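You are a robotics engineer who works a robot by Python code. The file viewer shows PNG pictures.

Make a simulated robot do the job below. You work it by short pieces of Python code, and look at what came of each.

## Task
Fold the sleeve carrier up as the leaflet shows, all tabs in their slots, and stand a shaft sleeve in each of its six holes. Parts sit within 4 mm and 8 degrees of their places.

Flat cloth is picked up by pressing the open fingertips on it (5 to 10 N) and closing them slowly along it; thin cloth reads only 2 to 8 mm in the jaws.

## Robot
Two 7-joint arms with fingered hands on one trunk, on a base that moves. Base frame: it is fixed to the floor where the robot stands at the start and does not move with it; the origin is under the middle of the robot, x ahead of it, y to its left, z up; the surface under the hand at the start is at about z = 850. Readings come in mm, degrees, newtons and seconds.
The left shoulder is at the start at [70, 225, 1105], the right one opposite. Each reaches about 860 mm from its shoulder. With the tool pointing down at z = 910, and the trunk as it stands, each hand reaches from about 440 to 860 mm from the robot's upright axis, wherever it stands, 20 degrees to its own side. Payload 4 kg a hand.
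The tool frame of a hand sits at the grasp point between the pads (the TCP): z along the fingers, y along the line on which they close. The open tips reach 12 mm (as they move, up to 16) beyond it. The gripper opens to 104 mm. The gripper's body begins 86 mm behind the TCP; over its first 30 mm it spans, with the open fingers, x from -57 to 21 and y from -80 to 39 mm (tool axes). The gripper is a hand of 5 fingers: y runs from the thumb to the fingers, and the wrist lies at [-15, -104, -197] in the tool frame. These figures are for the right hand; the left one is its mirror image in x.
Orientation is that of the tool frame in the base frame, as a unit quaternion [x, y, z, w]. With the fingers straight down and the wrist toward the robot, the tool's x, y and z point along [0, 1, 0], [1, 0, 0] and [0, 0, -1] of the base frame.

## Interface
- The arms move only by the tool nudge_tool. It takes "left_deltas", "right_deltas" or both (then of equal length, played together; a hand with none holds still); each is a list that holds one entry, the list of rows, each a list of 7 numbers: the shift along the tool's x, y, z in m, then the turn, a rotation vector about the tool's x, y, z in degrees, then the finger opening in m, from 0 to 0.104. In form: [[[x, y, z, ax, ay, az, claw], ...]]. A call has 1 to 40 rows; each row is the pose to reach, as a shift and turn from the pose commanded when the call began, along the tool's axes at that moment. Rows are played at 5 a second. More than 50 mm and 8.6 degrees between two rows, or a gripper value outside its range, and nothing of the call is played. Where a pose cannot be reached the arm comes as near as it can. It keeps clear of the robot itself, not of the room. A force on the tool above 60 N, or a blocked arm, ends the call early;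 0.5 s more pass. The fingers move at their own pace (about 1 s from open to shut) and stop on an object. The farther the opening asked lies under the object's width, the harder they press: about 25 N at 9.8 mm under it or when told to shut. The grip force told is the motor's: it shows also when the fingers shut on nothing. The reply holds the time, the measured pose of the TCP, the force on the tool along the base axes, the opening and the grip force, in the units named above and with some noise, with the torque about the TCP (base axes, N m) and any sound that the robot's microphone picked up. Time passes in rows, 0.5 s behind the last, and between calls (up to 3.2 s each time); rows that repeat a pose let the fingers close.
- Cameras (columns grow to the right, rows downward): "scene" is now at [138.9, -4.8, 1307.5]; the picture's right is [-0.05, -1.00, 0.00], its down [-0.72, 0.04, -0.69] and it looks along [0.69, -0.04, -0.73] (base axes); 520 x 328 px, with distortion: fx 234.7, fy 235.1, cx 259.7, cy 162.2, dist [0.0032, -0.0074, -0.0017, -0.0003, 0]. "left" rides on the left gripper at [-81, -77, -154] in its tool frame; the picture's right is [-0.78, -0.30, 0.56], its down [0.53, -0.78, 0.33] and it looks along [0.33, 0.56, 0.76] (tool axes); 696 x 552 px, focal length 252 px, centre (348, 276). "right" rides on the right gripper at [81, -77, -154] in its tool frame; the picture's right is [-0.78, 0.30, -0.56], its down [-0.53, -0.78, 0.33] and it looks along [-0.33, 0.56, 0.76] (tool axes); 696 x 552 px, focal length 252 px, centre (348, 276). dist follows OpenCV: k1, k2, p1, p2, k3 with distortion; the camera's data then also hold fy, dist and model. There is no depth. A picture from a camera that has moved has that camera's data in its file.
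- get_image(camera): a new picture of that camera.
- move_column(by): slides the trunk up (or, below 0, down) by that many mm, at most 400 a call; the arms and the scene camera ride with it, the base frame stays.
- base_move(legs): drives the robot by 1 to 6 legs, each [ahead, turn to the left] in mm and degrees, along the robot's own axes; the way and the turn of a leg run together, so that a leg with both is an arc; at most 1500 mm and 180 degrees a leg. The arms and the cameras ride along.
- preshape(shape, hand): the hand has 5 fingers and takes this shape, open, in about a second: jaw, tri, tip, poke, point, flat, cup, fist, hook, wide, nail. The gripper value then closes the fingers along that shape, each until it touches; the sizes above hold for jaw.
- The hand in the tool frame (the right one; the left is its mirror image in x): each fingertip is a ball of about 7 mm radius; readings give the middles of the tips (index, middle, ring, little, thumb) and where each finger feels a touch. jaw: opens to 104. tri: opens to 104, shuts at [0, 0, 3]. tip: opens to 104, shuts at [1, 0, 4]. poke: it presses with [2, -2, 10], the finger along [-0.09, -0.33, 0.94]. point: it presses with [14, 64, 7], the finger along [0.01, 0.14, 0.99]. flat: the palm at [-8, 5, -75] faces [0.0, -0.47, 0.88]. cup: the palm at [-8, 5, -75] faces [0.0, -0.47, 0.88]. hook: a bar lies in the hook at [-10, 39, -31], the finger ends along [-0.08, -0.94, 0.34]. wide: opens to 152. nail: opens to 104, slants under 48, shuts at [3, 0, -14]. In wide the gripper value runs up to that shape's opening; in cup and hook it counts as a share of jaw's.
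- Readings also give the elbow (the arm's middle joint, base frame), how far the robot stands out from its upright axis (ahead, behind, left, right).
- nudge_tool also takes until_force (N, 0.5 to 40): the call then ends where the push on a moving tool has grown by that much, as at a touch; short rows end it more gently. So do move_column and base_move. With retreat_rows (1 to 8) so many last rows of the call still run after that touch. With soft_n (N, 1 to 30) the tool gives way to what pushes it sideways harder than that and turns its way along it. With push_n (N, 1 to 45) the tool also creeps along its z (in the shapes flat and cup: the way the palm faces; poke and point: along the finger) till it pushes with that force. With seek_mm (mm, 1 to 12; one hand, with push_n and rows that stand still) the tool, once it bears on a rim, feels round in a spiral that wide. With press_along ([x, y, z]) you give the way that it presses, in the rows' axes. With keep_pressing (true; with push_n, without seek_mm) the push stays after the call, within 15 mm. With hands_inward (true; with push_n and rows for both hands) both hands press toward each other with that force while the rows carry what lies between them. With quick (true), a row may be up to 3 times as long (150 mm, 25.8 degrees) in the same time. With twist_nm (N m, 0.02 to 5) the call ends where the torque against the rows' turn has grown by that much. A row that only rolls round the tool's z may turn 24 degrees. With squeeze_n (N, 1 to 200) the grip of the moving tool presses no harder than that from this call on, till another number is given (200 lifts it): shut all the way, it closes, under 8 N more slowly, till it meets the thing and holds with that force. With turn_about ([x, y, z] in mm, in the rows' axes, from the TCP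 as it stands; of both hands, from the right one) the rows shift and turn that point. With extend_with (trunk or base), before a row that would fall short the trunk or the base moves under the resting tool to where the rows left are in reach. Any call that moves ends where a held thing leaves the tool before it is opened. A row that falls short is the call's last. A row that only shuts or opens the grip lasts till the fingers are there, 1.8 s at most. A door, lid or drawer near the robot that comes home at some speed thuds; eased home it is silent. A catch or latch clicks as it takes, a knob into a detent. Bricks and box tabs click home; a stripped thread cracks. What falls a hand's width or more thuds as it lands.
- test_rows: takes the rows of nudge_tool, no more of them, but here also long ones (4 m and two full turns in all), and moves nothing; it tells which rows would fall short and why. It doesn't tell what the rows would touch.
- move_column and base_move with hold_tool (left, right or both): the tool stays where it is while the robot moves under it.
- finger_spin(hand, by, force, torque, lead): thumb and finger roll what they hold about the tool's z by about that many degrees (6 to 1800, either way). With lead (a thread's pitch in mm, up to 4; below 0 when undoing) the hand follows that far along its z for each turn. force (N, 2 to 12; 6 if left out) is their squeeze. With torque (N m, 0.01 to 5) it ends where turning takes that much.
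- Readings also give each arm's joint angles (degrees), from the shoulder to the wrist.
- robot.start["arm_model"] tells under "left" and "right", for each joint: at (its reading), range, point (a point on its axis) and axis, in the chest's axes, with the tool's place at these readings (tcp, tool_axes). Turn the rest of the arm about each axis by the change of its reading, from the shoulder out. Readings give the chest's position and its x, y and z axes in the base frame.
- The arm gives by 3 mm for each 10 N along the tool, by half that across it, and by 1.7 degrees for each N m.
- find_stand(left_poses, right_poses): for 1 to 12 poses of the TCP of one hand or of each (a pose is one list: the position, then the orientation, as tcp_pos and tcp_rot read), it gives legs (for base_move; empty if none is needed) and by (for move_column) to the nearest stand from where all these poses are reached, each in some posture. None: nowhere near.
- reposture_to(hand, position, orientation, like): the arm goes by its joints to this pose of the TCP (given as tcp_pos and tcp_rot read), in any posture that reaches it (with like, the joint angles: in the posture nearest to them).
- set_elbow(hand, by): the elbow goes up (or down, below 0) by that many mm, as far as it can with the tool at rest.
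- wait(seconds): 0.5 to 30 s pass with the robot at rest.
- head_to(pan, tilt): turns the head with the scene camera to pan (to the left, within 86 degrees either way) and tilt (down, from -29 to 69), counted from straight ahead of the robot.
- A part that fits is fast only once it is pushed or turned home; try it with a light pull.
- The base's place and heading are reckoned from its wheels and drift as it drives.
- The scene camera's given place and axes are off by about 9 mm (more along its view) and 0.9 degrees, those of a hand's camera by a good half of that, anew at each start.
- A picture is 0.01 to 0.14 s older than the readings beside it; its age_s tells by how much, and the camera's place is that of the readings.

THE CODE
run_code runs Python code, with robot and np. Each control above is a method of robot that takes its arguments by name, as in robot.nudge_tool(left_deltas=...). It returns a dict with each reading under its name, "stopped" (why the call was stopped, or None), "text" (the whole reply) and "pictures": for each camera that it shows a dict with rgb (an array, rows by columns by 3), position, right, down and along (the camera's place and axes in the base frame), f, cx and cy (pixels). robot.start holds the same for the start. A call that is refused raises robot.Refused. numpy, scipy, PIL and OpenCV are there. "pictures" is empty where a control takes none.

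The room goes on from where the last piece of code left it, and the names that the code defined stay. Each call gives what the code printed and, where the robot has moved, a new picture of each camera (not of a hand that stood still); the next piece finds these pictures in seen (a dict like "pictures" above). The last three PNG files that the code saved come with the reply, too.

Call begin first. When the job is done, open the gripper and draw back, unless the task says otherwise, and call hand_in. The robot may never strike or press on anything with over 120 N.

Request:
begin()

```text
The code runs in /workdir/runs/start0.
time: 0.0
left_tcp_pos: [574.0, 207.6, 1136.4]
left_tcp_rot: [0.707, 0.707, 0.0, 0.0]
left_contact_force: [-0.4, 0.0, 0.3]
left_ft_torque: [-0.04, -0.01, -0.02]
left_gripper_width: 103.8
left_grip_force: 0.1
left_shape: jaw
left_fingertips: [[-5.7, 57.7, 3.1], [11.4, 58.1, 4.4], [27.8, 60.4, -0.3], [43.0, 57.4, -19.1], [-0.1, -58.6, 2.0]]
left_joint angles: [85.3, 31.9, -37.8, 95.3, 54.4, -115.2, 38.8]
left_elbow: [357.5, 386.9, 1097.2]
right_tcp_pos: [490.3, -272.5, 1161.7]
right_tcp_rot: [0.707, 0.707, 0.0, 0.0]
right_contact_force: [0.9, 0.4, -0.2]
right_ft_torque: [-0.01, 0.01, 0.0]
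right_gripper_width: 103.9
right_grip_force: 0.0
right_shape: jaw
right_fingertips: [[5.6, 57.4, 2.8], [-11.0, 59.1, 4.2], [-27.8, 59.1, 0.3], [-43.1, 57.1, -19.0], [0.5, -58.8, 2.3]]
right_joint angles: [-8.9, 134.0, 32.2, 107.8, 113.8, -61.8, 40.6]
right_elbow: [122.0, -454.5, 1334.0]
trunk travel left (down, up): [-600.0, 340.0]
robot x, y, heading: [-2.8, 0.1, -0.2]
stands out: [650.0, 270.0, 469.0, 536.0]
chest position: [-0.4, -0.3, 1104.7]
chest axes: [[1.0, 0.0, -0.0002], [0.0, 1.0, 0.0], [0.0002, 0.0, 1.0]]
head pan, tilt: [-3.1, 46.5]
at 0 s; pictures: scene, right, left
```

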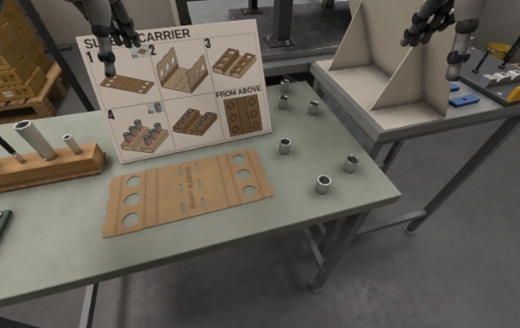

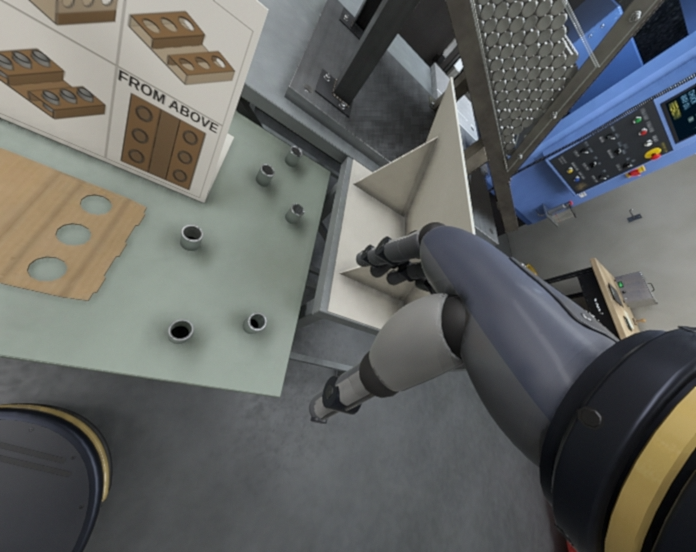

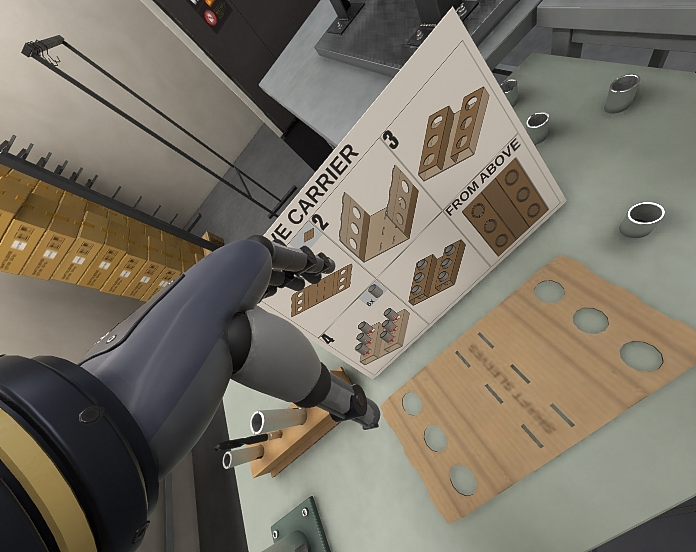

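```python
from PIL import Image
import cv2, os
print(robot.start.keys())
P=robot.start['pictures']
for k,v in P.items():
    print(k,{a:(b if a!='rgb' else b.shape) for a,b in v.items()})
def crop(img,box,s,name):
    im=Image.fromarray(img).crop(box); im=im.resize((int(im.width*s),int(im.height*s)),Image.LANCZOS); im.save(name)
crop(P['scene']['rgb'],(60,10,380,250),4,'a.png')
crop(P['left']['rgb'],(250,0,696,400),3,'b.png')
crop(P['left']['rgb'],(350,230,696,552),4,'c.png')
print(robot.start['arm_model'])
```

```text
dict_keys(['stopped', 'text', 'time', 'left_tcp_pos', 'left_tcp_rot', 'left_contact_force', 'left_ft_torque', 'left_gripper_width', 'left_grip_force', 'left_shape', 'left_fingertips', 'left_joint angles', 'left_elbow', 'right_tcp_pos', 'right_tcp_rot', 'right_contact_force', 'right_ft_torque', 'right_gripper_width', 'right_grip_force', 'right_shape', 'right_fingertips', 'right_joint angles', 'right_elbow', 'trunk travel left (down, up)', 'robot x, y, heading', 'stands out', 'chest position', 'chest axes', 'head pan, tilt', 'pictures', 'arm_model'])
scene {'position': array([ 138.9,   -4.8, 1307.5]), 'right': array([-0.0536, -0.9986,  0.    ]), 'down': array([-0.7244,  0.0389, -0.6883]), 'along': array([ 0.6873, -0.0369, -0.7254]), 'f': 234.7, 'cx': 259.7, 'cy': 162.2, 'fy': 235.1, 'dist': array([ 0.0032, -0.0074, -0.0017, -0.0003,  0.    ]), 'model': 'radial', 'age_s': 0.084, 'rgb': (328, 520, 3)}
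right {'position': array([ 412.4, -192.8, 1315.9]), 'right': array([ 0.2969, -0.7754,  0.5572]), 'down': array([-0.7762, -0.5359, -0.3322]), 'along': array([ 0.5562, -0.3339, -0.761 ]), 'f': 252.1, 'cx': 348.0, 'cy': 276.0, 'age_s': 0.099, 'rgb': (552, 696, 3)}
left {'position': array([ 497. ,  125.5, 1291.5]), 'right': array([-0.297 , -0.7757, -0.5569]), 'down': array([-0.7758,  0.536 , -0.3328]), 'along': array([ 0.5567,  0.3331, -0.761 ]), 'f': 252.1, 'cx': 348.0, 'cy': 276.0, 'age_s': 0.091, 'rgb': (552, 696, 3)}
{'left': {'at': [85.33, 31.88, -37.84, 95.32, 54.36, -115.17, 38.84], 'range': [[-66.0, 170.0], [-23.0, 147.0], [-147.0, 147.0], [2.0, 144.0], [-164.0, 164.0], [-115.0, 115.0], [-172.0, 172.0]], 'point': [[69.8, 155.0, 0.1], [69.8, 225.0, 0.1], [153.6, 277.3, -6.8], [356.8, 388.9, -7.5], [404.8, 342.2, 68.4], [469.5, 222.5, 229.4], [502.6, 222.5, 185.5]], 'axis': [[0.0, -1.0, 0.0], [0.0812, 0.0, 0.9967], [-0.8463, -0.5282, 0.0689], [0.366, -0.6706, -0.6453], [-0.3069, 0.5676, -0.764], [-0.5008, -0.7789, -0.3775], [-0.602, 0.0, 0.7985]], 'slides': [False, False, False, False, False, False, False], 'tcp': [574.0, 207.5, 32.2], 'tool_axes': [[0.0, 1.0, 0.0], [1.0, 0.0, 0.0002], [0.0002, 0.0, -1.0]]}, 'right': {'at': [-8.93, 134.02, 32.24, 107.85, 113.83, -61.78, 40.56], 'range': [[-66.0, 170.0], [-23.0, 147.0], [-147.0, 147.0], [2.0, 144.0], [-164.0, 164.0], [-115.0, 115.0], [-172.0, 172.0]], 'point': [[69.8, -155.0, 0.1], [69.8, -225.0, 0.1], [80.5, -296.2, 68.1], [123.3, -454.8, 231.6], [212.0, -409.4, 248.7], [384.7, -288.6, 254.1], [417.8, -288.5, 210.2]], 'axis': [[0.0, -1.0, 0.0], [-0.9879, 0.0, 0.155], [0.1077, -0.7191, 0.6865], [-0.4327, 0.5878, 0.6836], [0.819, 0.5732, 0.0254], [0.5195, -0.7597, 0.3912], [0.6019, 0.0004, -0.7986]], 'slides': [False, False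, False, False, False, False, False], 'tcp': [489.1, -273.5, 56.8], 'tool_axes': [[-0.0003, 1.0, 0.0003], [1.0, 0.0003, 0.0001], [0.0001, 0.0003, -1.0]]}}
at 0 s; pictures: a.png, b.png, c.png
```

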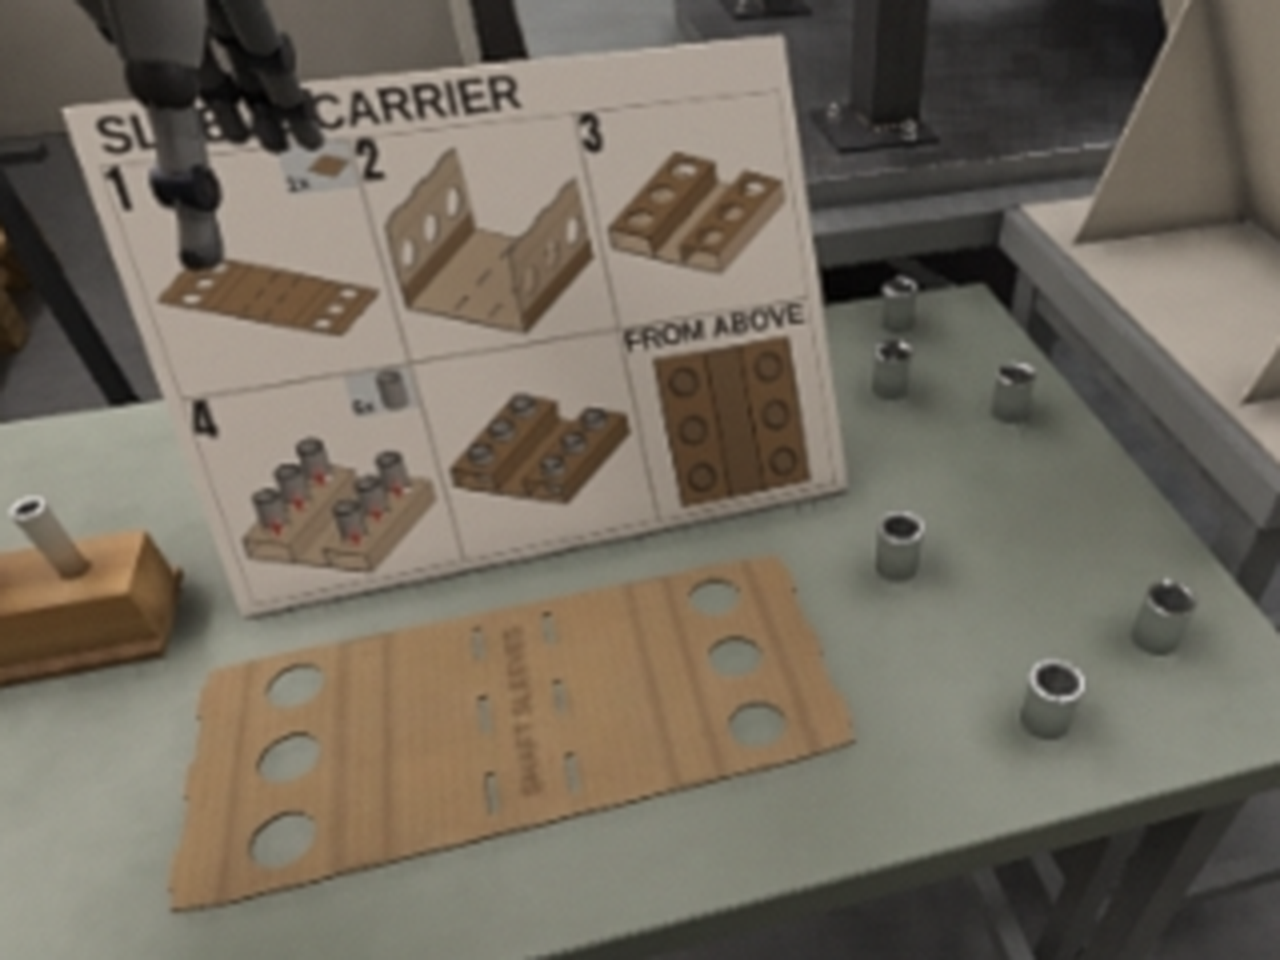

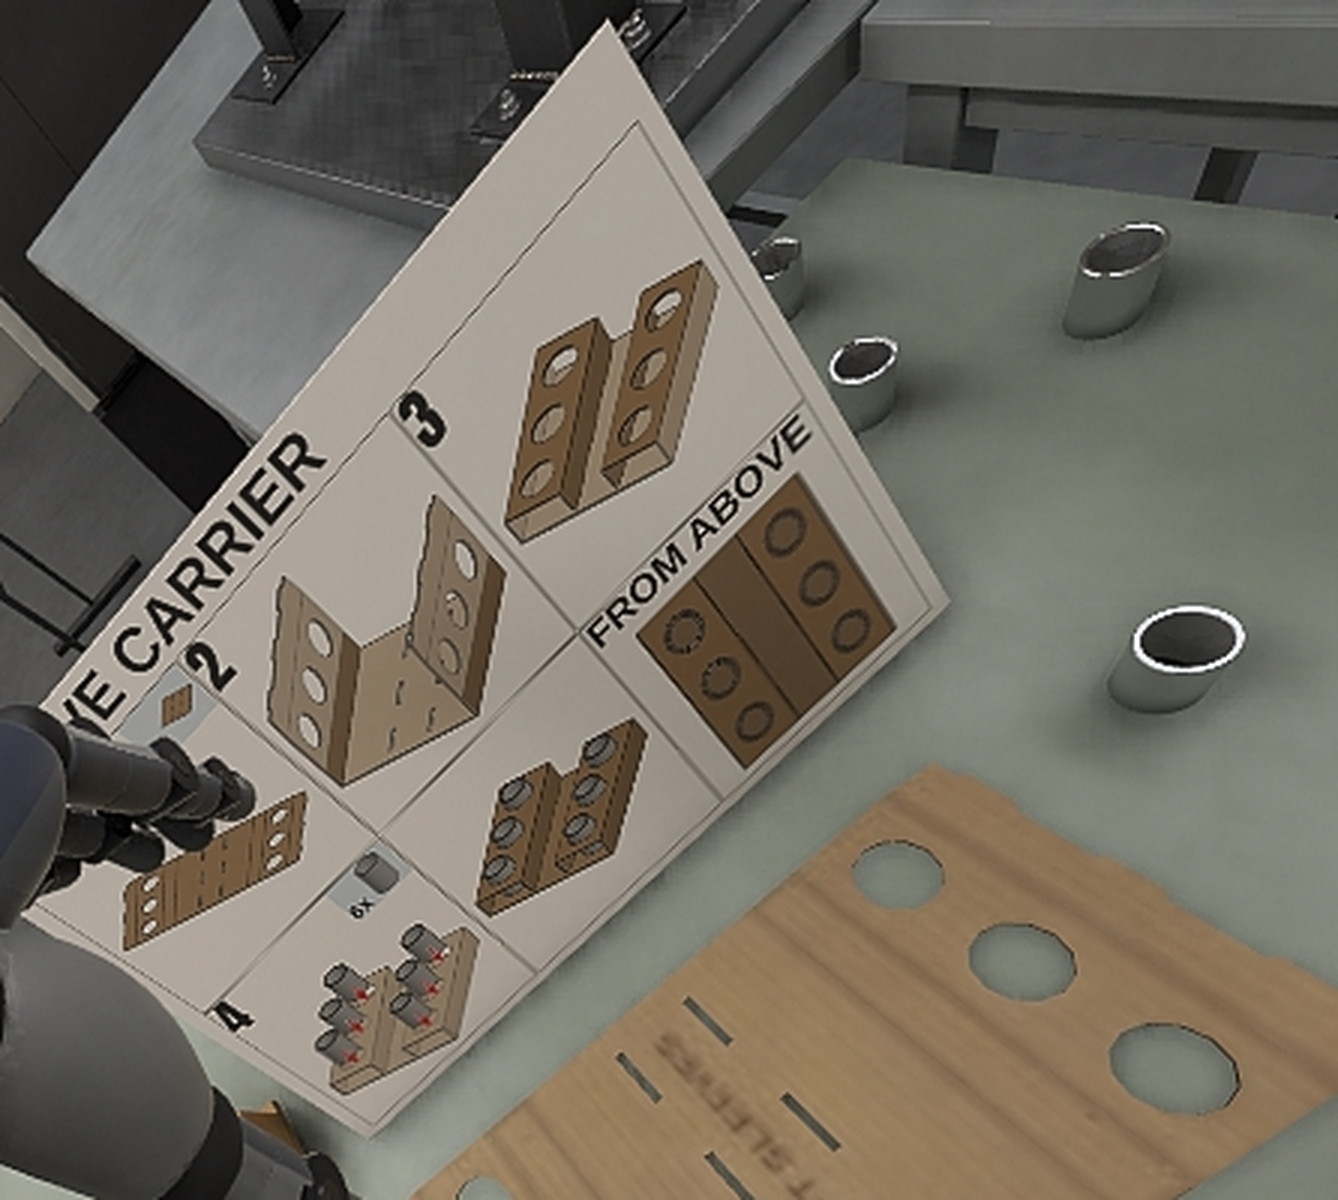

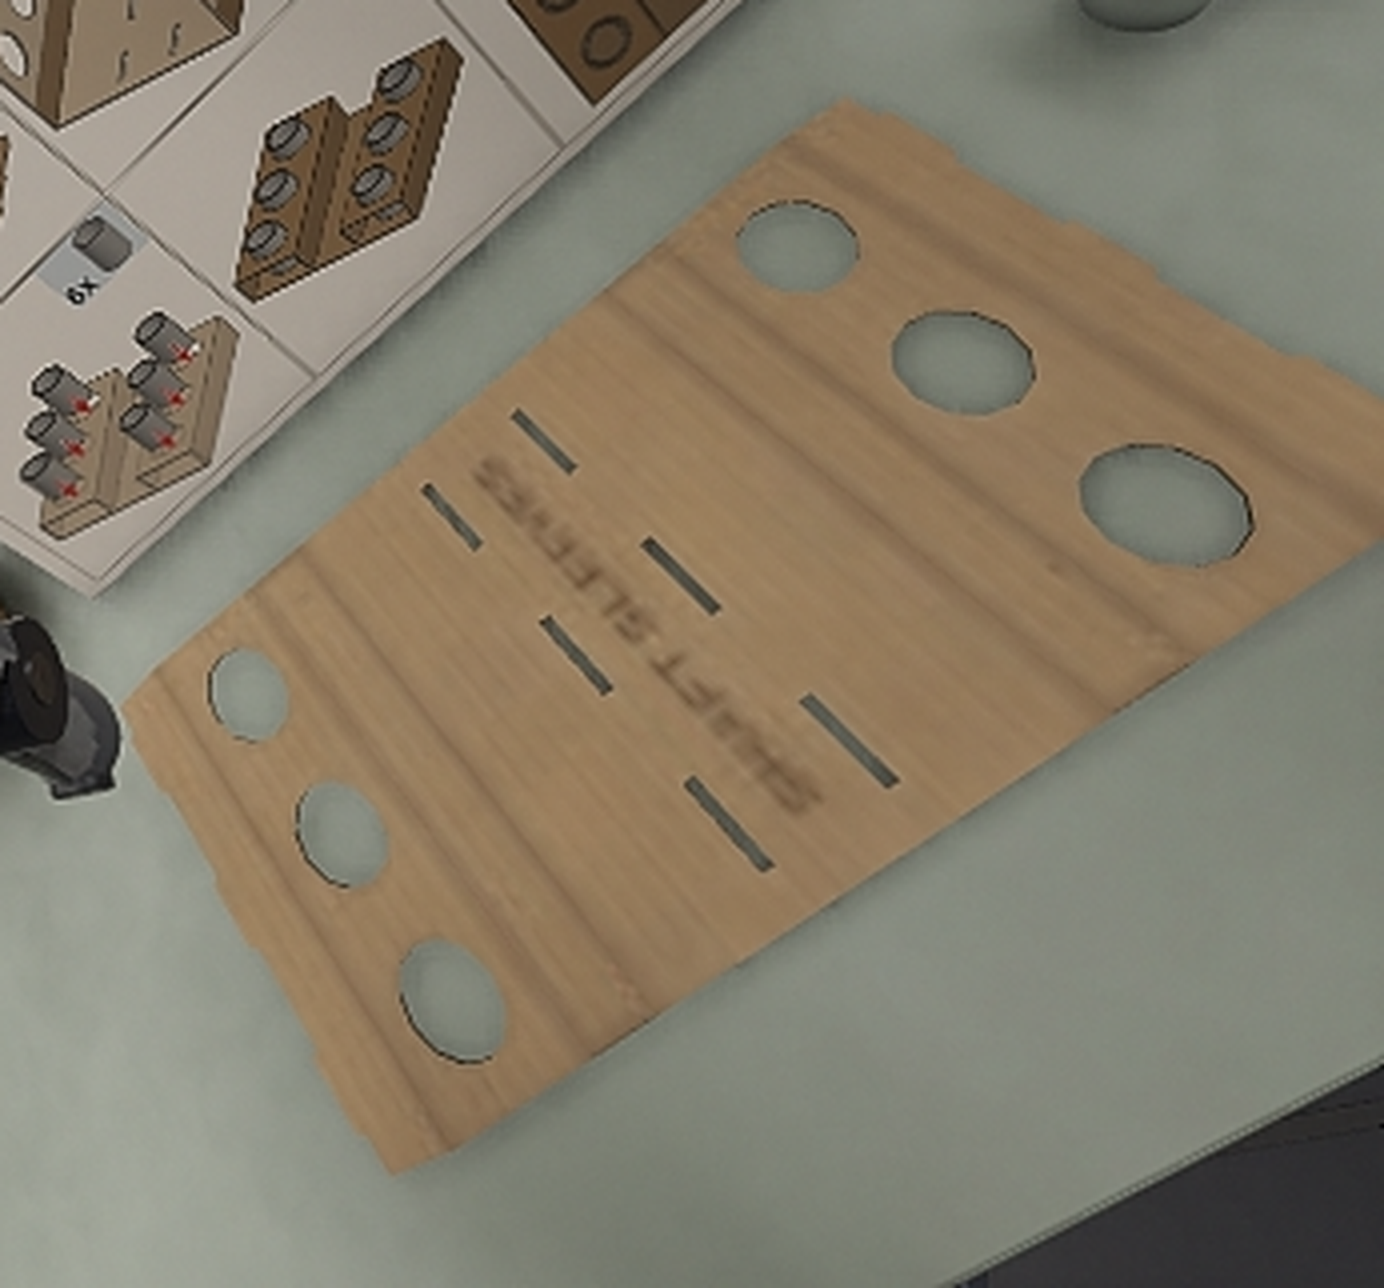

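```python
from scipy.spatial.transform import Rotation as Rot
import time
np.set_printoptions(precision=1,suppress=True,linewidth=160)
def proj(cam,pts):
    pts=np.asarray(pts,float); d=pts-cam['position']
    x=d@cam['right']; y=d@cam['down']; z=d@cam['along']
    z=np.where(z<1,np.nan,z)
    x=x/z;y=y/z
    if 'dist' in cam:
        k1,k2,p1,p2,k3=cam['dist']; r2=x*x+y*y; g=1+k1*r2+k2*r2**2+k3*r2**3
        x,y=x*g+2*p1*x*y+p2*(r2+2*x*x), y*g+p1*(r2+2*y*y)+2*p2*x*y
    return np.stack([cam['cx']+cam['f']*x,cam['cy']+cam.get('fy',cam['f'])*y],-1)
def ray(cam,u,v):
    x=(u-cam['cx'])/cam['f'];y=(v-cam['cy'])/cam.get('fy',cam['f'])
    if 'dist' in cam:
        K=np.array([[cam['f'],0,cam['cx']],[0,cam['fy'],cam['cy']],[0,0,1]])
        x,y=cv2.undistortPoints(np.array([[[u,v]]],float),K,np.array(cam['dist']))[0,0]
    d=cam['along']+x*cam['right']+y*cam['down']; return d/np.linalg.norm(d)
def hit(cam,u,v,z=850):
    d=ray(cam,u,v); return cam['position']+d*(z-cam['position'][2])/d[2]
def ortho(cam,x0,x1,y0,y1,z=850,s=2,grid=50,name=None):
    xs=np.arange(x1,x0,-1/s); ys=np.arange(y1,y0,-1/s)
    X,Y=np.meshgrid(xs,ys,indexing='ij')
    uv=proj(cam,np.stack([X,Y,np.full_like(X,z)],-1)).astype(np.float32)
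    im=cv2.remap(cam['rgb'],np.nan_to_num(uv[...,0],nan=-1),np.nan_to_num(uv[...,1],nan=-1),cv2.INTER_CUBIC)
    if grid:
        for x in range(int(np.ceil(x0/grid))*grid,int(x1),grid):
            r=int((x1-x)*s); cv2.line(im,(0,r),(12,r),(255,255,0),1); cv2.putText(im,str(x),(14,r+4),0,0.45,(255,255,0),1)
            for y in range(int(np.ceil(y0/grid))*grid,int(y1),grid):
                c=int((y1-y)*s); cv2.drawMarker(im,(c,r),(255,255,0),cv2.MARKER_CROSS,7,1)
        for y in range(int(np.ceil(y0/grid))*grid,int(y1),grid):
            c=int((y1-y)*s); cv2.putText(im,str(y),(c-12,14),0,0.45,(255,255,0),1)
    if name: Image.fromarray(im).save(name)
    return im
for k in P: ortho(P[k],300,850,-350,400,name=k+'.png',s=1.8)
```

```text
at 0 s; pictures: scene.png, right.png, left.png
```

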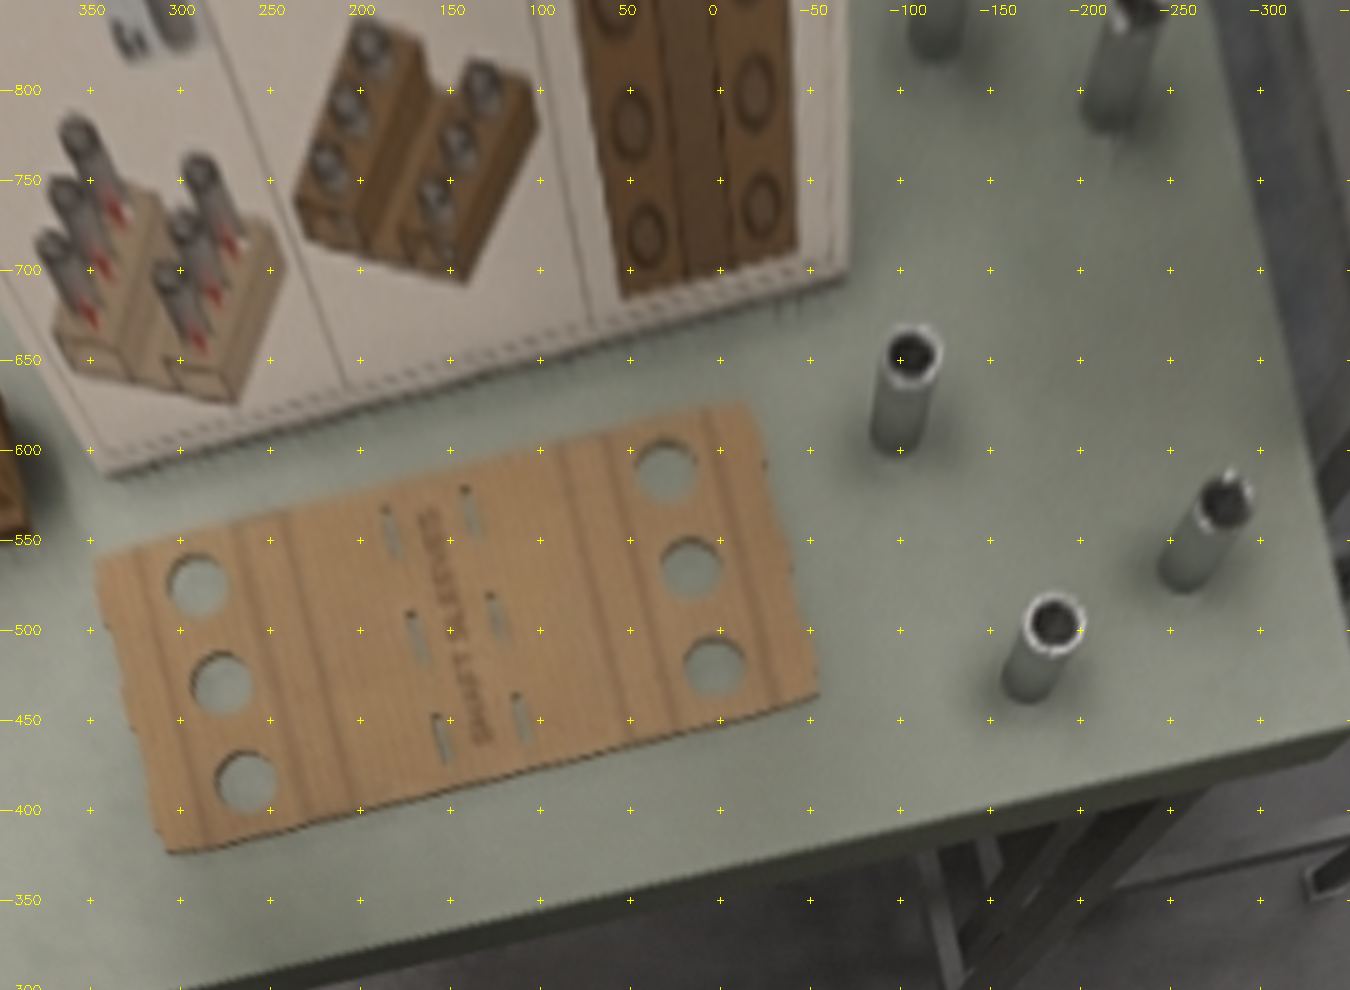

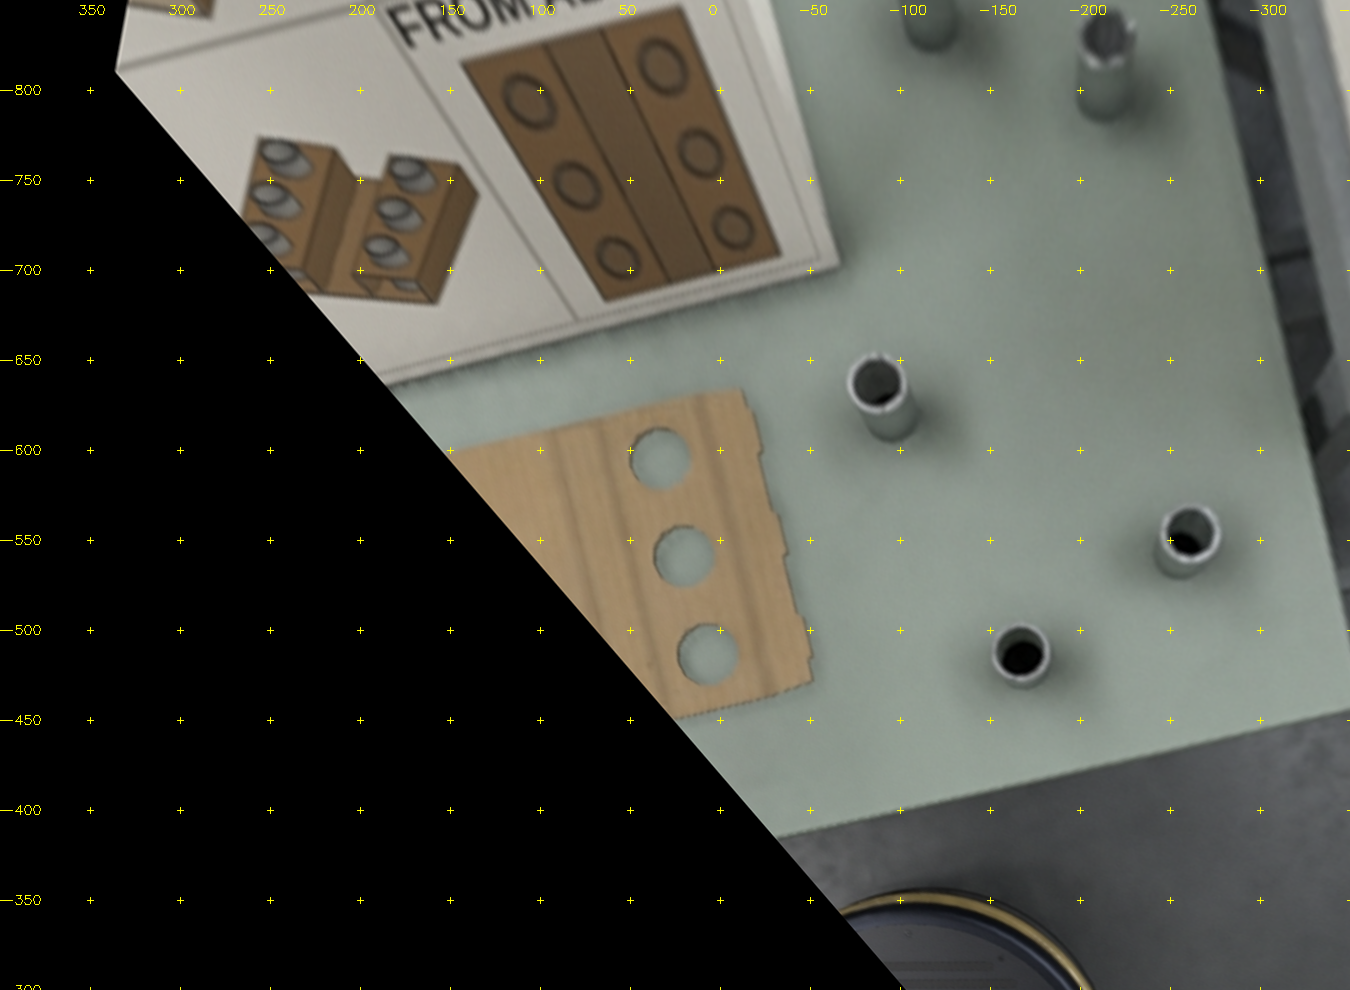

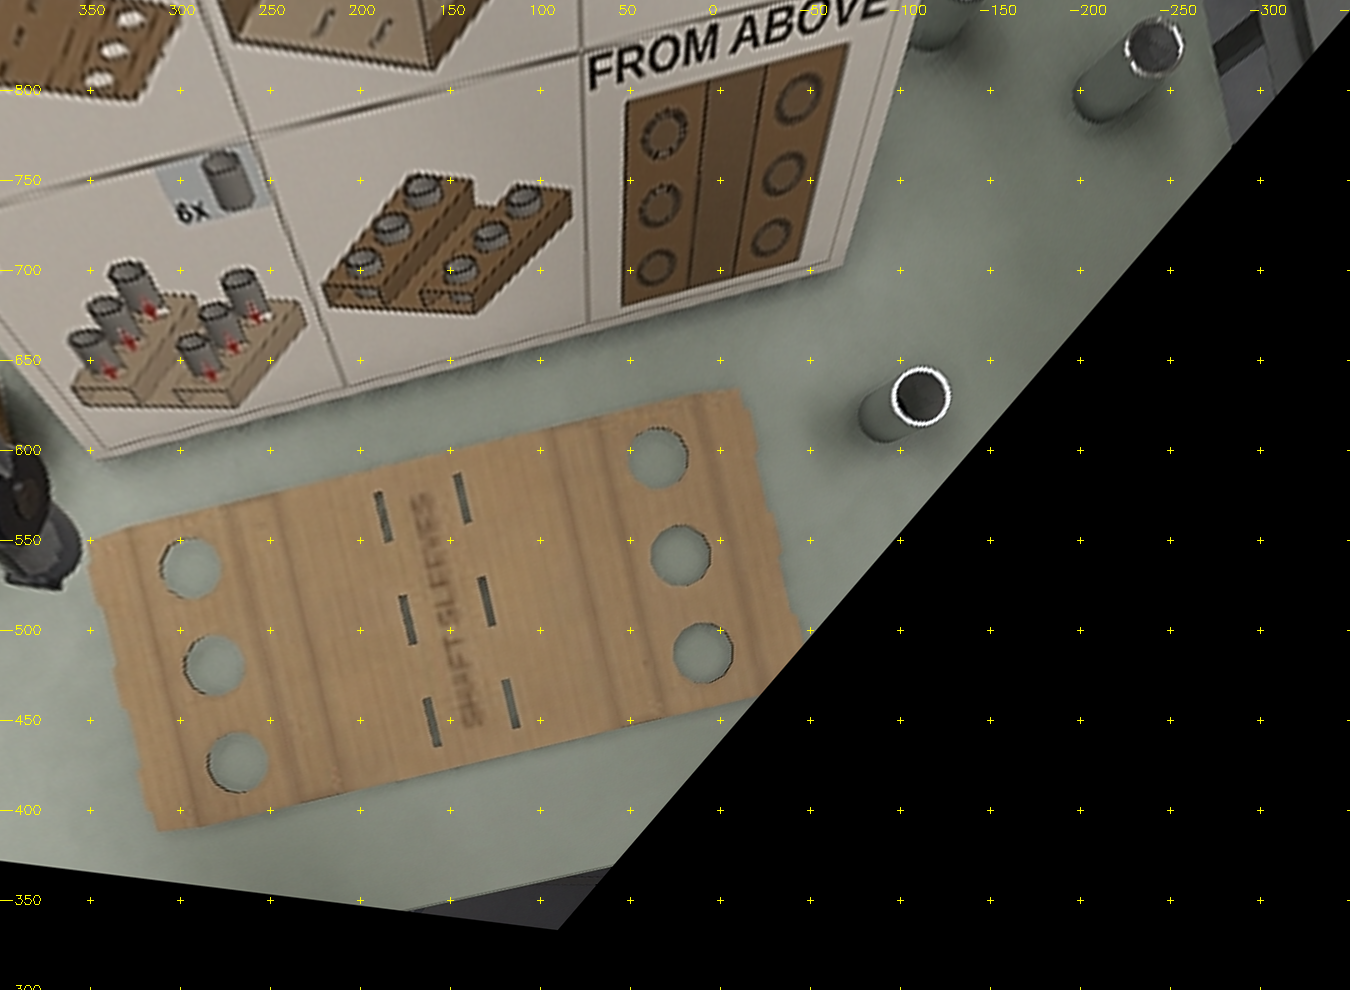

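```python
class Fr:
    def __init__(s,x,y,deg,z=850):
        s.o=np.array([x,y,z],float); s.deg=deg; a=np.radians(deg)
        s.R=np.array([[np.cos(a),-np.sin(a),0],[np.sin(a),np.cos(a),0],[0,0,1]])
    def w(s,p): return np.asarray(p,float)@s.R.T+s.o
    def l(s,p): return (np.asarray(p,float)-s.o)@s.R
B=Fr(511.2,151.5,13.2)
def orthoF(cam,F,x0,x1,y0,y1,z=0,s=3,grid=20,name=None):
    xs=np.arange(x1,x0,-1/s); ys=np.arange(y1,y0,-1/s)
    X,Y=np.meshgrid(xs,ys,indexing='ij')
    uv=proj(cam,F.w(np.stack([X,Y,np.full_like(X,z)],-1))).astype(np.float32)
    im=cv2.remap(cam['rgb'],np.nan_to_num(uv[...,0],nan=-1),np.nan_to_num(uv[...,1],nan=-1),cv2.INTER_CUBIC)
    if grid:
        for x in range(int(np.ceil(x0/grid))*grid,int(x1),grid):
            r=int((x1-x)*s); cv2.putText(im,str(x),(2,r+4),0,0.4,(255,255,0),1)
            for y in range(int(np.ceil(y0/grid))*grid,int(y1),grid):
                c=int((y1-y)*s); cv2.drawMarker(im,(c,r),(255,255,0),cv2.MARKER_CROSS,5,1)
        for y in range(int(np.ceil(y0/grid))*grid,int(y1),grid):
            c=int((y1-y)*s); cv2.putText(im,str(y),(c-12,12),0,0.4,(255,255,0),1)
    if name: Image.fromarray(im).save(name)
    return im
im=orthoF(P['left'],B,-160,140,-220,220,z=1,s=3.4,name='a.png')
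im2=orthoF(P['left'],B,-75,75,-200,200,z=1,s=2,grid=0)
prof=np.median(im2.mean(2),axis=0)
ys=np.arange(200,-200,-0.5)
from scipy.signal import find_peaks
from scipy.ndimage import gaussian_filter1d as g1
pk,_=find_peaks(-(g1(prof,2)-g1(prof,20)),height=1.5); print(ys[pk])
# leaflet geometry
def tri(obs):
    A=np.zeros((3,3));b=np.zeros(3)
    for cam,u,v in obs:
        d=ray(cam,u,v);M=np.eye(3)-np.outer(d,d);A+=M;b+=M@cam['position']
    p=np.linalg.solve(A,b); return p,[np.round(proj(c,p)-[u,v],1) for c,u,v in obs]
for o in ([(P['scene'],255.5,19),(P['left'],453,6.5),(P['right'],268,9)],[(P['scene'],271.5,132.5),(P['left'],566.5,201),(P['right'],204,202)],[(P['scene'],121.5,164),(P['left'],374,379)]):
    p,e=tri(o); print(p,B.l(p),e)
```

```text
[ 184.   177.5  161.5  147.5  104.5   78.5   49.5   23.     4.5   -1.   -22.   -78.5 -104.  -143.5 -161.  -180.5 -185.5]
[ 847.1  -30.8 1115.5] [ 285.4 -254.2  265.5] [array([-0.3, -0.5]), array([-0. , -0.9]), array([-0.2,  1.9])]
[703.2 -68.6 846.5] [ 136.7 -258.2   -3.5] [array([-0.9, -0.8]), array([ 0.1, -0.2]), array([0.7, 2. ])]
[596.4 349.2 838.4] [128.1 173.1 -11.6] [array([-0.2, -0. ]), array([ 0.2, -0.2])]
at 0 s; pictures: a.png
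```

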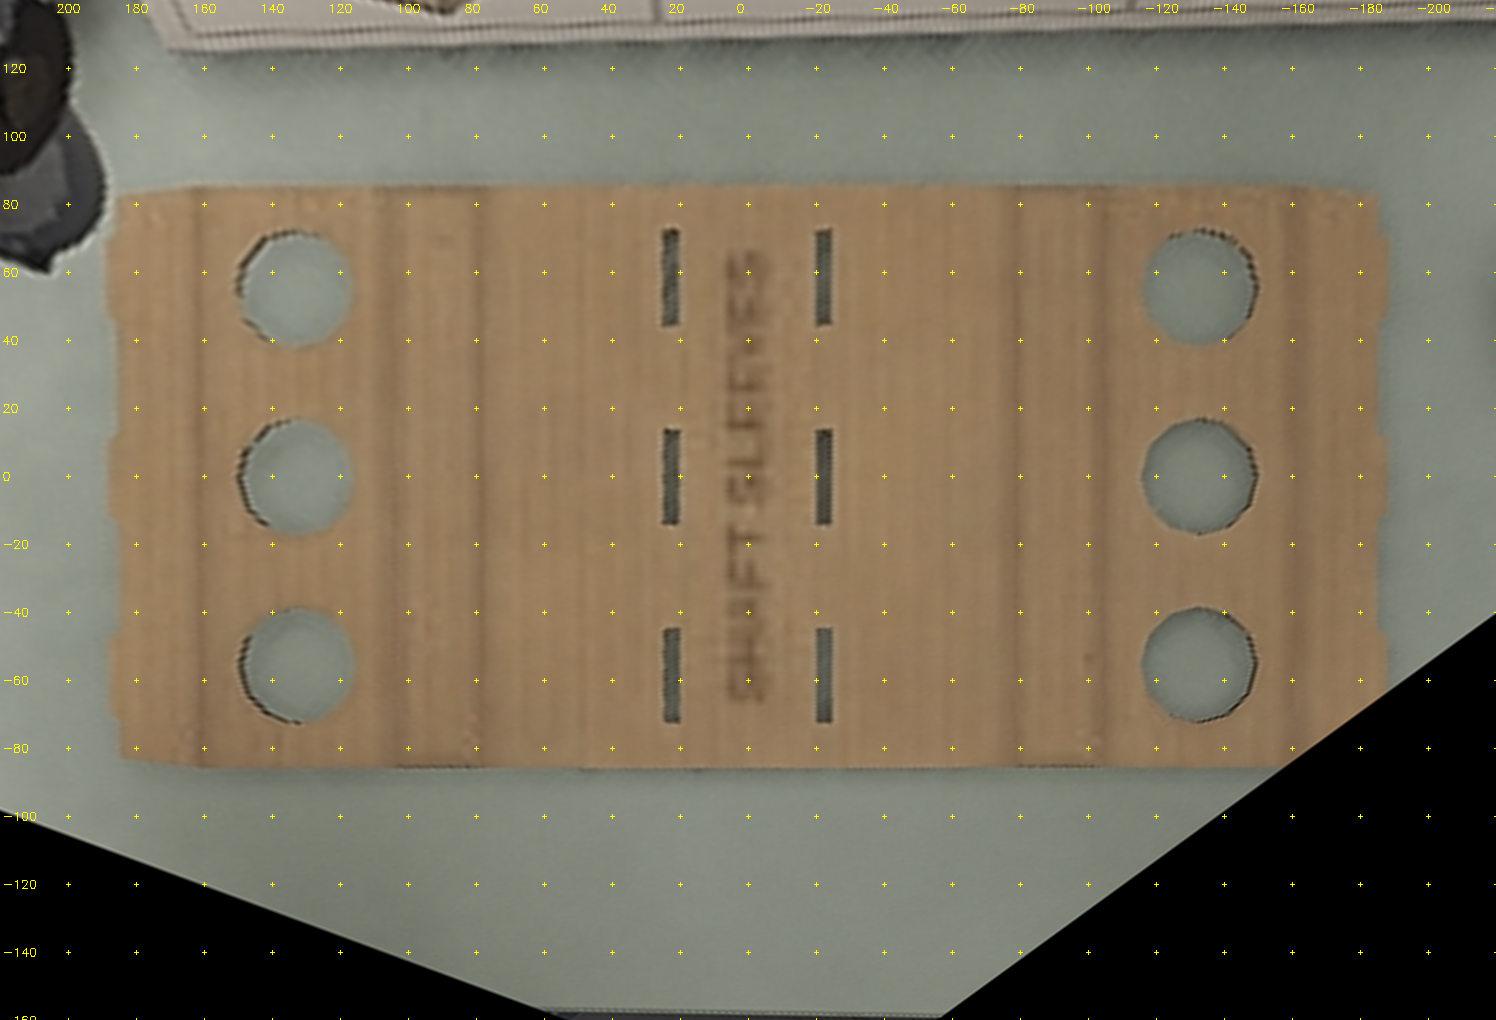

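```python
LAST={'r':robot.start}
CMD={}
def pose(h,r=None):
    r=r or LAST['r']; return np.array(r[h+'_tcp_pos'],float),Rot.from_quat(r[h+'_tcp_rot']).as_matrix()
def upd(r):
    if 'left_tcp_pos' in r or 'right_tcp_pos' in r:
        d=dict(LAST['r']); d.update(r); LAST['r']=d
    return r
rs=[upd(robot.wait(seconds=0.5)) for i in range(6)]
for r in rs: print(r['time'],r['left_tcp_pos'],r['left_tcp_rot'],r['left_contact_force'],r['right_tcp_pos'],r['right_tcp_rot'],r['right_contact_force'])
print(rs[-1]['text'])
r=robot.get_image(camera='left'); print(r.keys()); print(r['text'])
print(robot.test_rows(left_deltas=[[[0,0,0.2,0,0,0,0.104]]]))
```

```text
0.5 [574.0, 207.6, 1136.4] [0.707, 0.707, 0.0, 0.0] [-0.7, 0.4, 0.6] [490.3, -272.6, 1161.8] [0.707, 0.707, 0.0, 0.0] [0.9, -0.1, 0.0]
1.0 [574.0, 207.6, 1136.4] [0.707, 0.707, 0.0, 0.0] [0.2, -0.2, -0.3] [490.3, -272.6, 1161.8] [0.707, 0.707, 0.0, 0.0] [-0.1, -0.8, 0.2]
1.5 [574.0, 207.6, 1136.4] [0.707, 0.707, 0.0, 0.0] [0.5, 0.3, 0.1] [490.3, -272.6, 1161.7] [0.707, 0.707, 0.0, 0.0] [-0.9, 0.4, 0.1]
2.0 [574.0, 207.6, 1136.4] [0.707, 0.707, 0.0, 0.0] [-0.2, -0.1, -0.3] [490.3, -272.6, 1161.7] [0.707, 0.707, 0.0, 0.0] [0.2, -1.0, -0.5]
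2.5 [574.0, 207.6, 1136.4] [0.707, 0.707, 0.0, 0.0] [-0.5, 0.4, -0.2] [490.3, -272.6, 1161.7] [0.707, 0.707, 0.0, 0.0] [-0.1, 0.4, 0.0]
3.1 [574.0, 207.6, 1136.4] [0.707, 0.707, 0.0, 0.0] [0.8, 0.4, 0.7] [490.3, -272.6, 1161.7] [0.707, 0.707, 0.0, 0.0] [-0.6, -0.1, -0.5]
time: 3.1
left_tcp_pos: [574.0, 207.6, 1136.4]
left_tcp_rot: [0.707, 0.707, 0.0, 0.0]
left_contact_force: [0.8, 0.4, 0.7]
left_mean force: [-0.08, 0.19, 0.14]
left_ft_torque: [0.01, -0.02, 0.03]
left_gripper_width: 103.8
left_grip_force: 0.0
left_shape: jaw
left_fingertips: [[-5.7, 57.7, 3.1], [11.4, 58.1, 4.4], [27.8, 60.4, -0.3], [43.0, 57.4, -19.1], [-0.1, -58.6, 2.0]]
left_joint angles: [85.3, 31.9, -37.8, 95.3, 54.4, -115.2, 38.8]
left_elbow: [357.5, 386.9, 1097.2]
right_tcp_pos: [490.3, -272.6, 1161.7]
right_tcp_rot: [0.707, 0.707, 0.0, 0.0]
right_contact_force: [-0.6, -0.1, -0.5]
right_mean force: [0.23, 0.01, 0.43]
right_ft_torque: [-0.01, -0.02, 0.04]
right_gripper_width: 103.9
right_grip_force: 0.0
right_shape: jaw
right_fingertips: [[5.6, 57.4, 2.8], [-11.0, 59.1, 4.2], [-27.8, 59.1, 0.3], [-43.1, 57.1, -19.0], [0.5, -58.8, 2.3]]
right_joint angles: [-8.9, 134.0, 32.2, 107.8, 113.8, -61.8, 40.6]
right_elbow: [122.3, -454.0, 1337.6]
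trunk travel left (down, up): [-600.0, 340.0]
robot x, y, heading: [-2.8, 0.1, -0.2]
stands out: [650.0, 270.0, 469.0, 536.0]
chest position: [-0.4, -0.3, 1104.7]
chest axes: [[1.0, 0.0, -0.0002], [0.0, 1.0, 0.0], [0.0002, 0.0, 1.0]]
head pan, tilt: [-3.1, 46.5]
dict_keys(['stopped', 'text', 'taken', 'pictures'])
taken
{'stopped': None, 'text': 'every row is in reach\nleft fingertips at the last pose, as now bent (base frame): [[632.0, 201.0, 934.0], [633.0, 218.0, 933.0], [634.0, 235.0, 937.0], [631.0, 250.0, 956.0], [515.0, 207.0, 935.0]]', 'every row is in reach': '', 'left fingertips at the last pose, as now bent (base frame)': [[632.0, 201.0, 934.0], [633.0, 218.0, 933.0], [634.0, 235.0, 937.0], [631.0, 250.0, 956.0], [515.0, 207.0, 935.0]], 'pictures': {}}
at 3 s; pictures: scene
```

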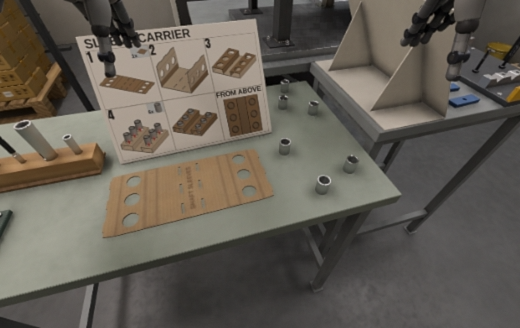

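```python
AM=robot.start['arm_model']
def fk(h,q,full=False):
    m=AM[h]; R=np.eye(3); t=np.zeros(3); pts=[]; axs=[]
    for i in range(7):
        a=np.array(m['axis'][i]); a=a/np.linalg.norm(a); p=np.array(m['point'][i])
        pts.append(R@p+t); axs.append(R@a)
        Ri=Rot.from_rotvec(a*np.radians(q[i]-m['at'][i])).as_matrix()
        t=R@(p-Ri@p)+t; R=R@Ri
    P_=R@np.array(m['tcp'])+t; RR=R@np.array(m['tool_axes']).T
    return (P_,RR,np.array(pts),np.array(axs)) if full else (P_,RR)
def chest(r=None):
    r=r or LAST['r']; return np.array(r['chest position']),np.array(r['chest axes']).T
def ik(h,p,R,q0,ch=None,it=60,center=0.02):
    c,C=ch or chest(); pl=C.T@(p-c); Rl=C.T@R
    rg=np.array(AM[h]['range']); q=np.array(q0,float); mid=rg.mean(1); half=(rg[:,1]-rg[:,0])/2
    for k in range(it):
        P_,RR,pts,axs=fk(h,q,True)
        e=np.r_[(pl-P_)/300,Rot.from_matrix(Rl@RR.T).as_rotvec()]
        J=np.vstack([np.cross(axs,P_-pts).T/300,axs.T])
        w=np.ones(7)
        for rep in range(3):
            Jw=J*w; Ji=Jw.T@np.linalg.inv(Jw@Jw.T+1e-4*np.eye(6))
            g=-center*((q-mid)/half)**5*3 if k<it-10 else np.zeros(7)
            dq=w*(Ji@e+(np.eye(7)-Ji@Jw)@g)
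            bad=((q<=rg[:,0]+1e-6)&(dq<0))|((q>=rg[:,1]-1e-6)&(dq>0))
            if not bad.any(): break
            w[bad]=0
        n=np.abs(dq).max()
        if n>0.3: dq*=0.3/n
        q=np.clip(q+np.degrees(dq),rg[:,0],rg[:,1])
    P_,RR=fk(h,q)
    return q,np.linalg.norm(pl-P_),np.degrees(Rot.from_matrix(Rl@RR.T).magnitude())
GR={'left':0.104,'right':0.104}
def sync(h=None):
    for k in ([h] if h else ['left','right']): CMD[k]=pose(k)
sync()
def interp(a,b,step=20,ang=6,nmin=1):
    (p0,R0),(p1,R1)=a,b; rv=Rot.from_matrix(R0.T@R1).as_rotvec()
    n=int(max(nmin,np.ceil(np.linalg.norm(p1-p0)/step),np.ceil(np.degrees(np.linalg.norm(rv))/ang)))
    return [(p0+(p1-p0)*i/n,R0@Rot.from_rotvec(rv*i/n).as_matrix()) for i in range(1,n+1)]
def rows(h,ps,g=None):
    p0,R0=CMD[h]; out=[]
    for i,q in enumerate(ps):
        p,R=q[0],q[1]; gg=q[2] if len(q)>2 else (GR[h] if g is None else g)
        out.append([float(x) for x in np.r_[R0.T@(p-p0)/1000,np.degrees(Rot.from_matrix(R0.T@R).as_rotvec()),gg]])
    return out
def status(r,hs=('left','right')):
    for h in hs:
        p,R=pose(h); rr=LAST['r']; f=np.array(r.get(h+'_mean force',rr[h+'_contact_force']))
        e=np.degrees(Rot.from_matrix(CMD[h][1].T@R).magnitude())
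        print(h[0],'B',B.l(p),'err',B.R.T@(p-CMD[h][0]),'%.1fdeg'%e,'F',B.R.T@f,'w',rr[h+'_gripper_width'],'gf',rr[h+'_grip_force'],[ (k,v) for k,v in r.items() if k.startswith(h) and 'touch' in k])
    if r.get('stopped'): print('STOPPED:',r['stopped'])
    known=('time','left_','right_','trunk travel','robot x','stands out','chest ','head pan')
    ex=[l for l in r['text'].split('\n') if not l.startswith(known)]
    if ex: print('TEXT:',ex)
def play(left=None,right=None,gl=None,gr=None,quiet=False,**kw):
    d={k:v for k,v in (('left',left),('right',right)) if v is not None}; gs={'left':gl,'right':gr}
    n=max(len(v) for v in d.values())
    d={k:list(v)+[v[-1]]*(n-len(v)) for k,v in d.items()}
    for i in range(0,n,40):
        a={k+'_deltas':[rows(k,v[i:i+40],gs[k])] for k,v in d.items()}
        r=upd(robot.nudge_tool(**a,**kw))
        for k,v in d.items():
            GR[k]=a[k+'_deltas'][0][-1][6]
            if r['stopped'] or 'push_n' in kw or 'soft_n' in kw: sync(k)
            else: CMD[k]=tuple(v[i:i+40][-1][:2])
        if r['stopped']: break
    if not quiet: status(r,d.keys())
    return r
def go(h,p=None,R=None,g=None,step=20,ang=6,hold=0,**kw):
    p=CMD[h][0] if p is None else np.asarray(p,float); R=CMD[h][1] if R is None else R
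    ps=interp(CMD[h],(p,R),step,ang)+[(p,R)]*hold
    return play(**{h:ps,'g'+h[0]:g},**kw)
def snap(c): return robot.get_image(camera=c)['pictures'][c]
DOWN=np.array([[0,1,0],[1,0,0],[0,0,-1.]]).T
def Rx(d): return Rot.from_euler('x',d,degrees=True).as_matrix()
def Ry(d): return Rot.from_euler('y',d,degrees=True).as_matrix()
def Rz(d): return Rot.from_euler('z',d,degrees=True).as_matrix()
r=upd(robot.base_move(legs=[[-110,0],[0,13.4]])); sync(); status(r); print(r['text'])
print(B.l([*r['robot x, y, heading'][:2],0]))
```

```text
l B [-62.2 199.1 287. ] err [0. 0. 0.] 0.0deg F [ 0.4 -0.6  0.3] w 103.8 gf 0.1 []
r B [-149.7 -281.5  311.4] err [0. 0. 0.] 0.0deg F [ 0.5  0.6 -0.5] w 103.8 gf 0.1 []
time: 5.5
left_tcp_pos: [405.2, 331.1, 1137.0]
left_tcp_rot: [0.623, 0.782, 0.001, 0.0]
left_contact_force: [0.5, -0.5, 0.3]
left_ft_torque: [0.01, 0.01, -0.01]
left_gripper_width: 103.8
left_grip_force: 0.1
left_shape: jaw
left_fingertips: [[-5.7, 57.7, 3.1], [11.4, 58.1, 4.4], [27.8, 60.4, -0.3], [43.0, 57.4, -19.1], [-0.1, -58.6, 2.0]]
left_joint angles: [85.3, 31.8, -37.8, 95.2, 54.3, -115.2, 38.8]
left_elbow: [151.5, 456.3, 1096.7]
right_tcp_pos: [429.7, -156.8, 1161.4]
right_tcp_rot: [0.623, 0.782, 0.001, 0.0]
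right_contact_force: [0.3, 0.7, -0.5]
right_ft_torque: [0.0, -0.02, 0.0]
right_gripper_width: 103.8
right_grip_force: 0.1
right_shape: jaw
right_fingertips: [[5.6, 57.4, 2.8], [-11.0, 59.1, 4.2], [-27.8, 59.1, 0.3], [-43.1, 57.1, -19.0], [0.5, -58.8, 2.3]]
right_joint angles: [-9.0, 134.0, 32.2, 107.8, 113.8, -61.8, 40.5]
right_elbow: [113.2, -411.7, 1336.7]
trunk travel left (down, up): [-600.0, 340.0]
robot x, y, heading: [-103.9, 2.9, 12.9]
stands out: [651.0, 270.0, 469.0, 536.0]
chest position: [-107.9, -0.8, 1104.6]
chest axes: [[0.9748, 0.2231, -0.0002], [-0.2231, 0.9748, -0.0004], [0.0001, 0.0004, 1.0]]
head pan, tilt: [-3.1, 46.5]
[-632.8   -4.2 -850. ]
at 5 s; pictures: scene, right, left
```

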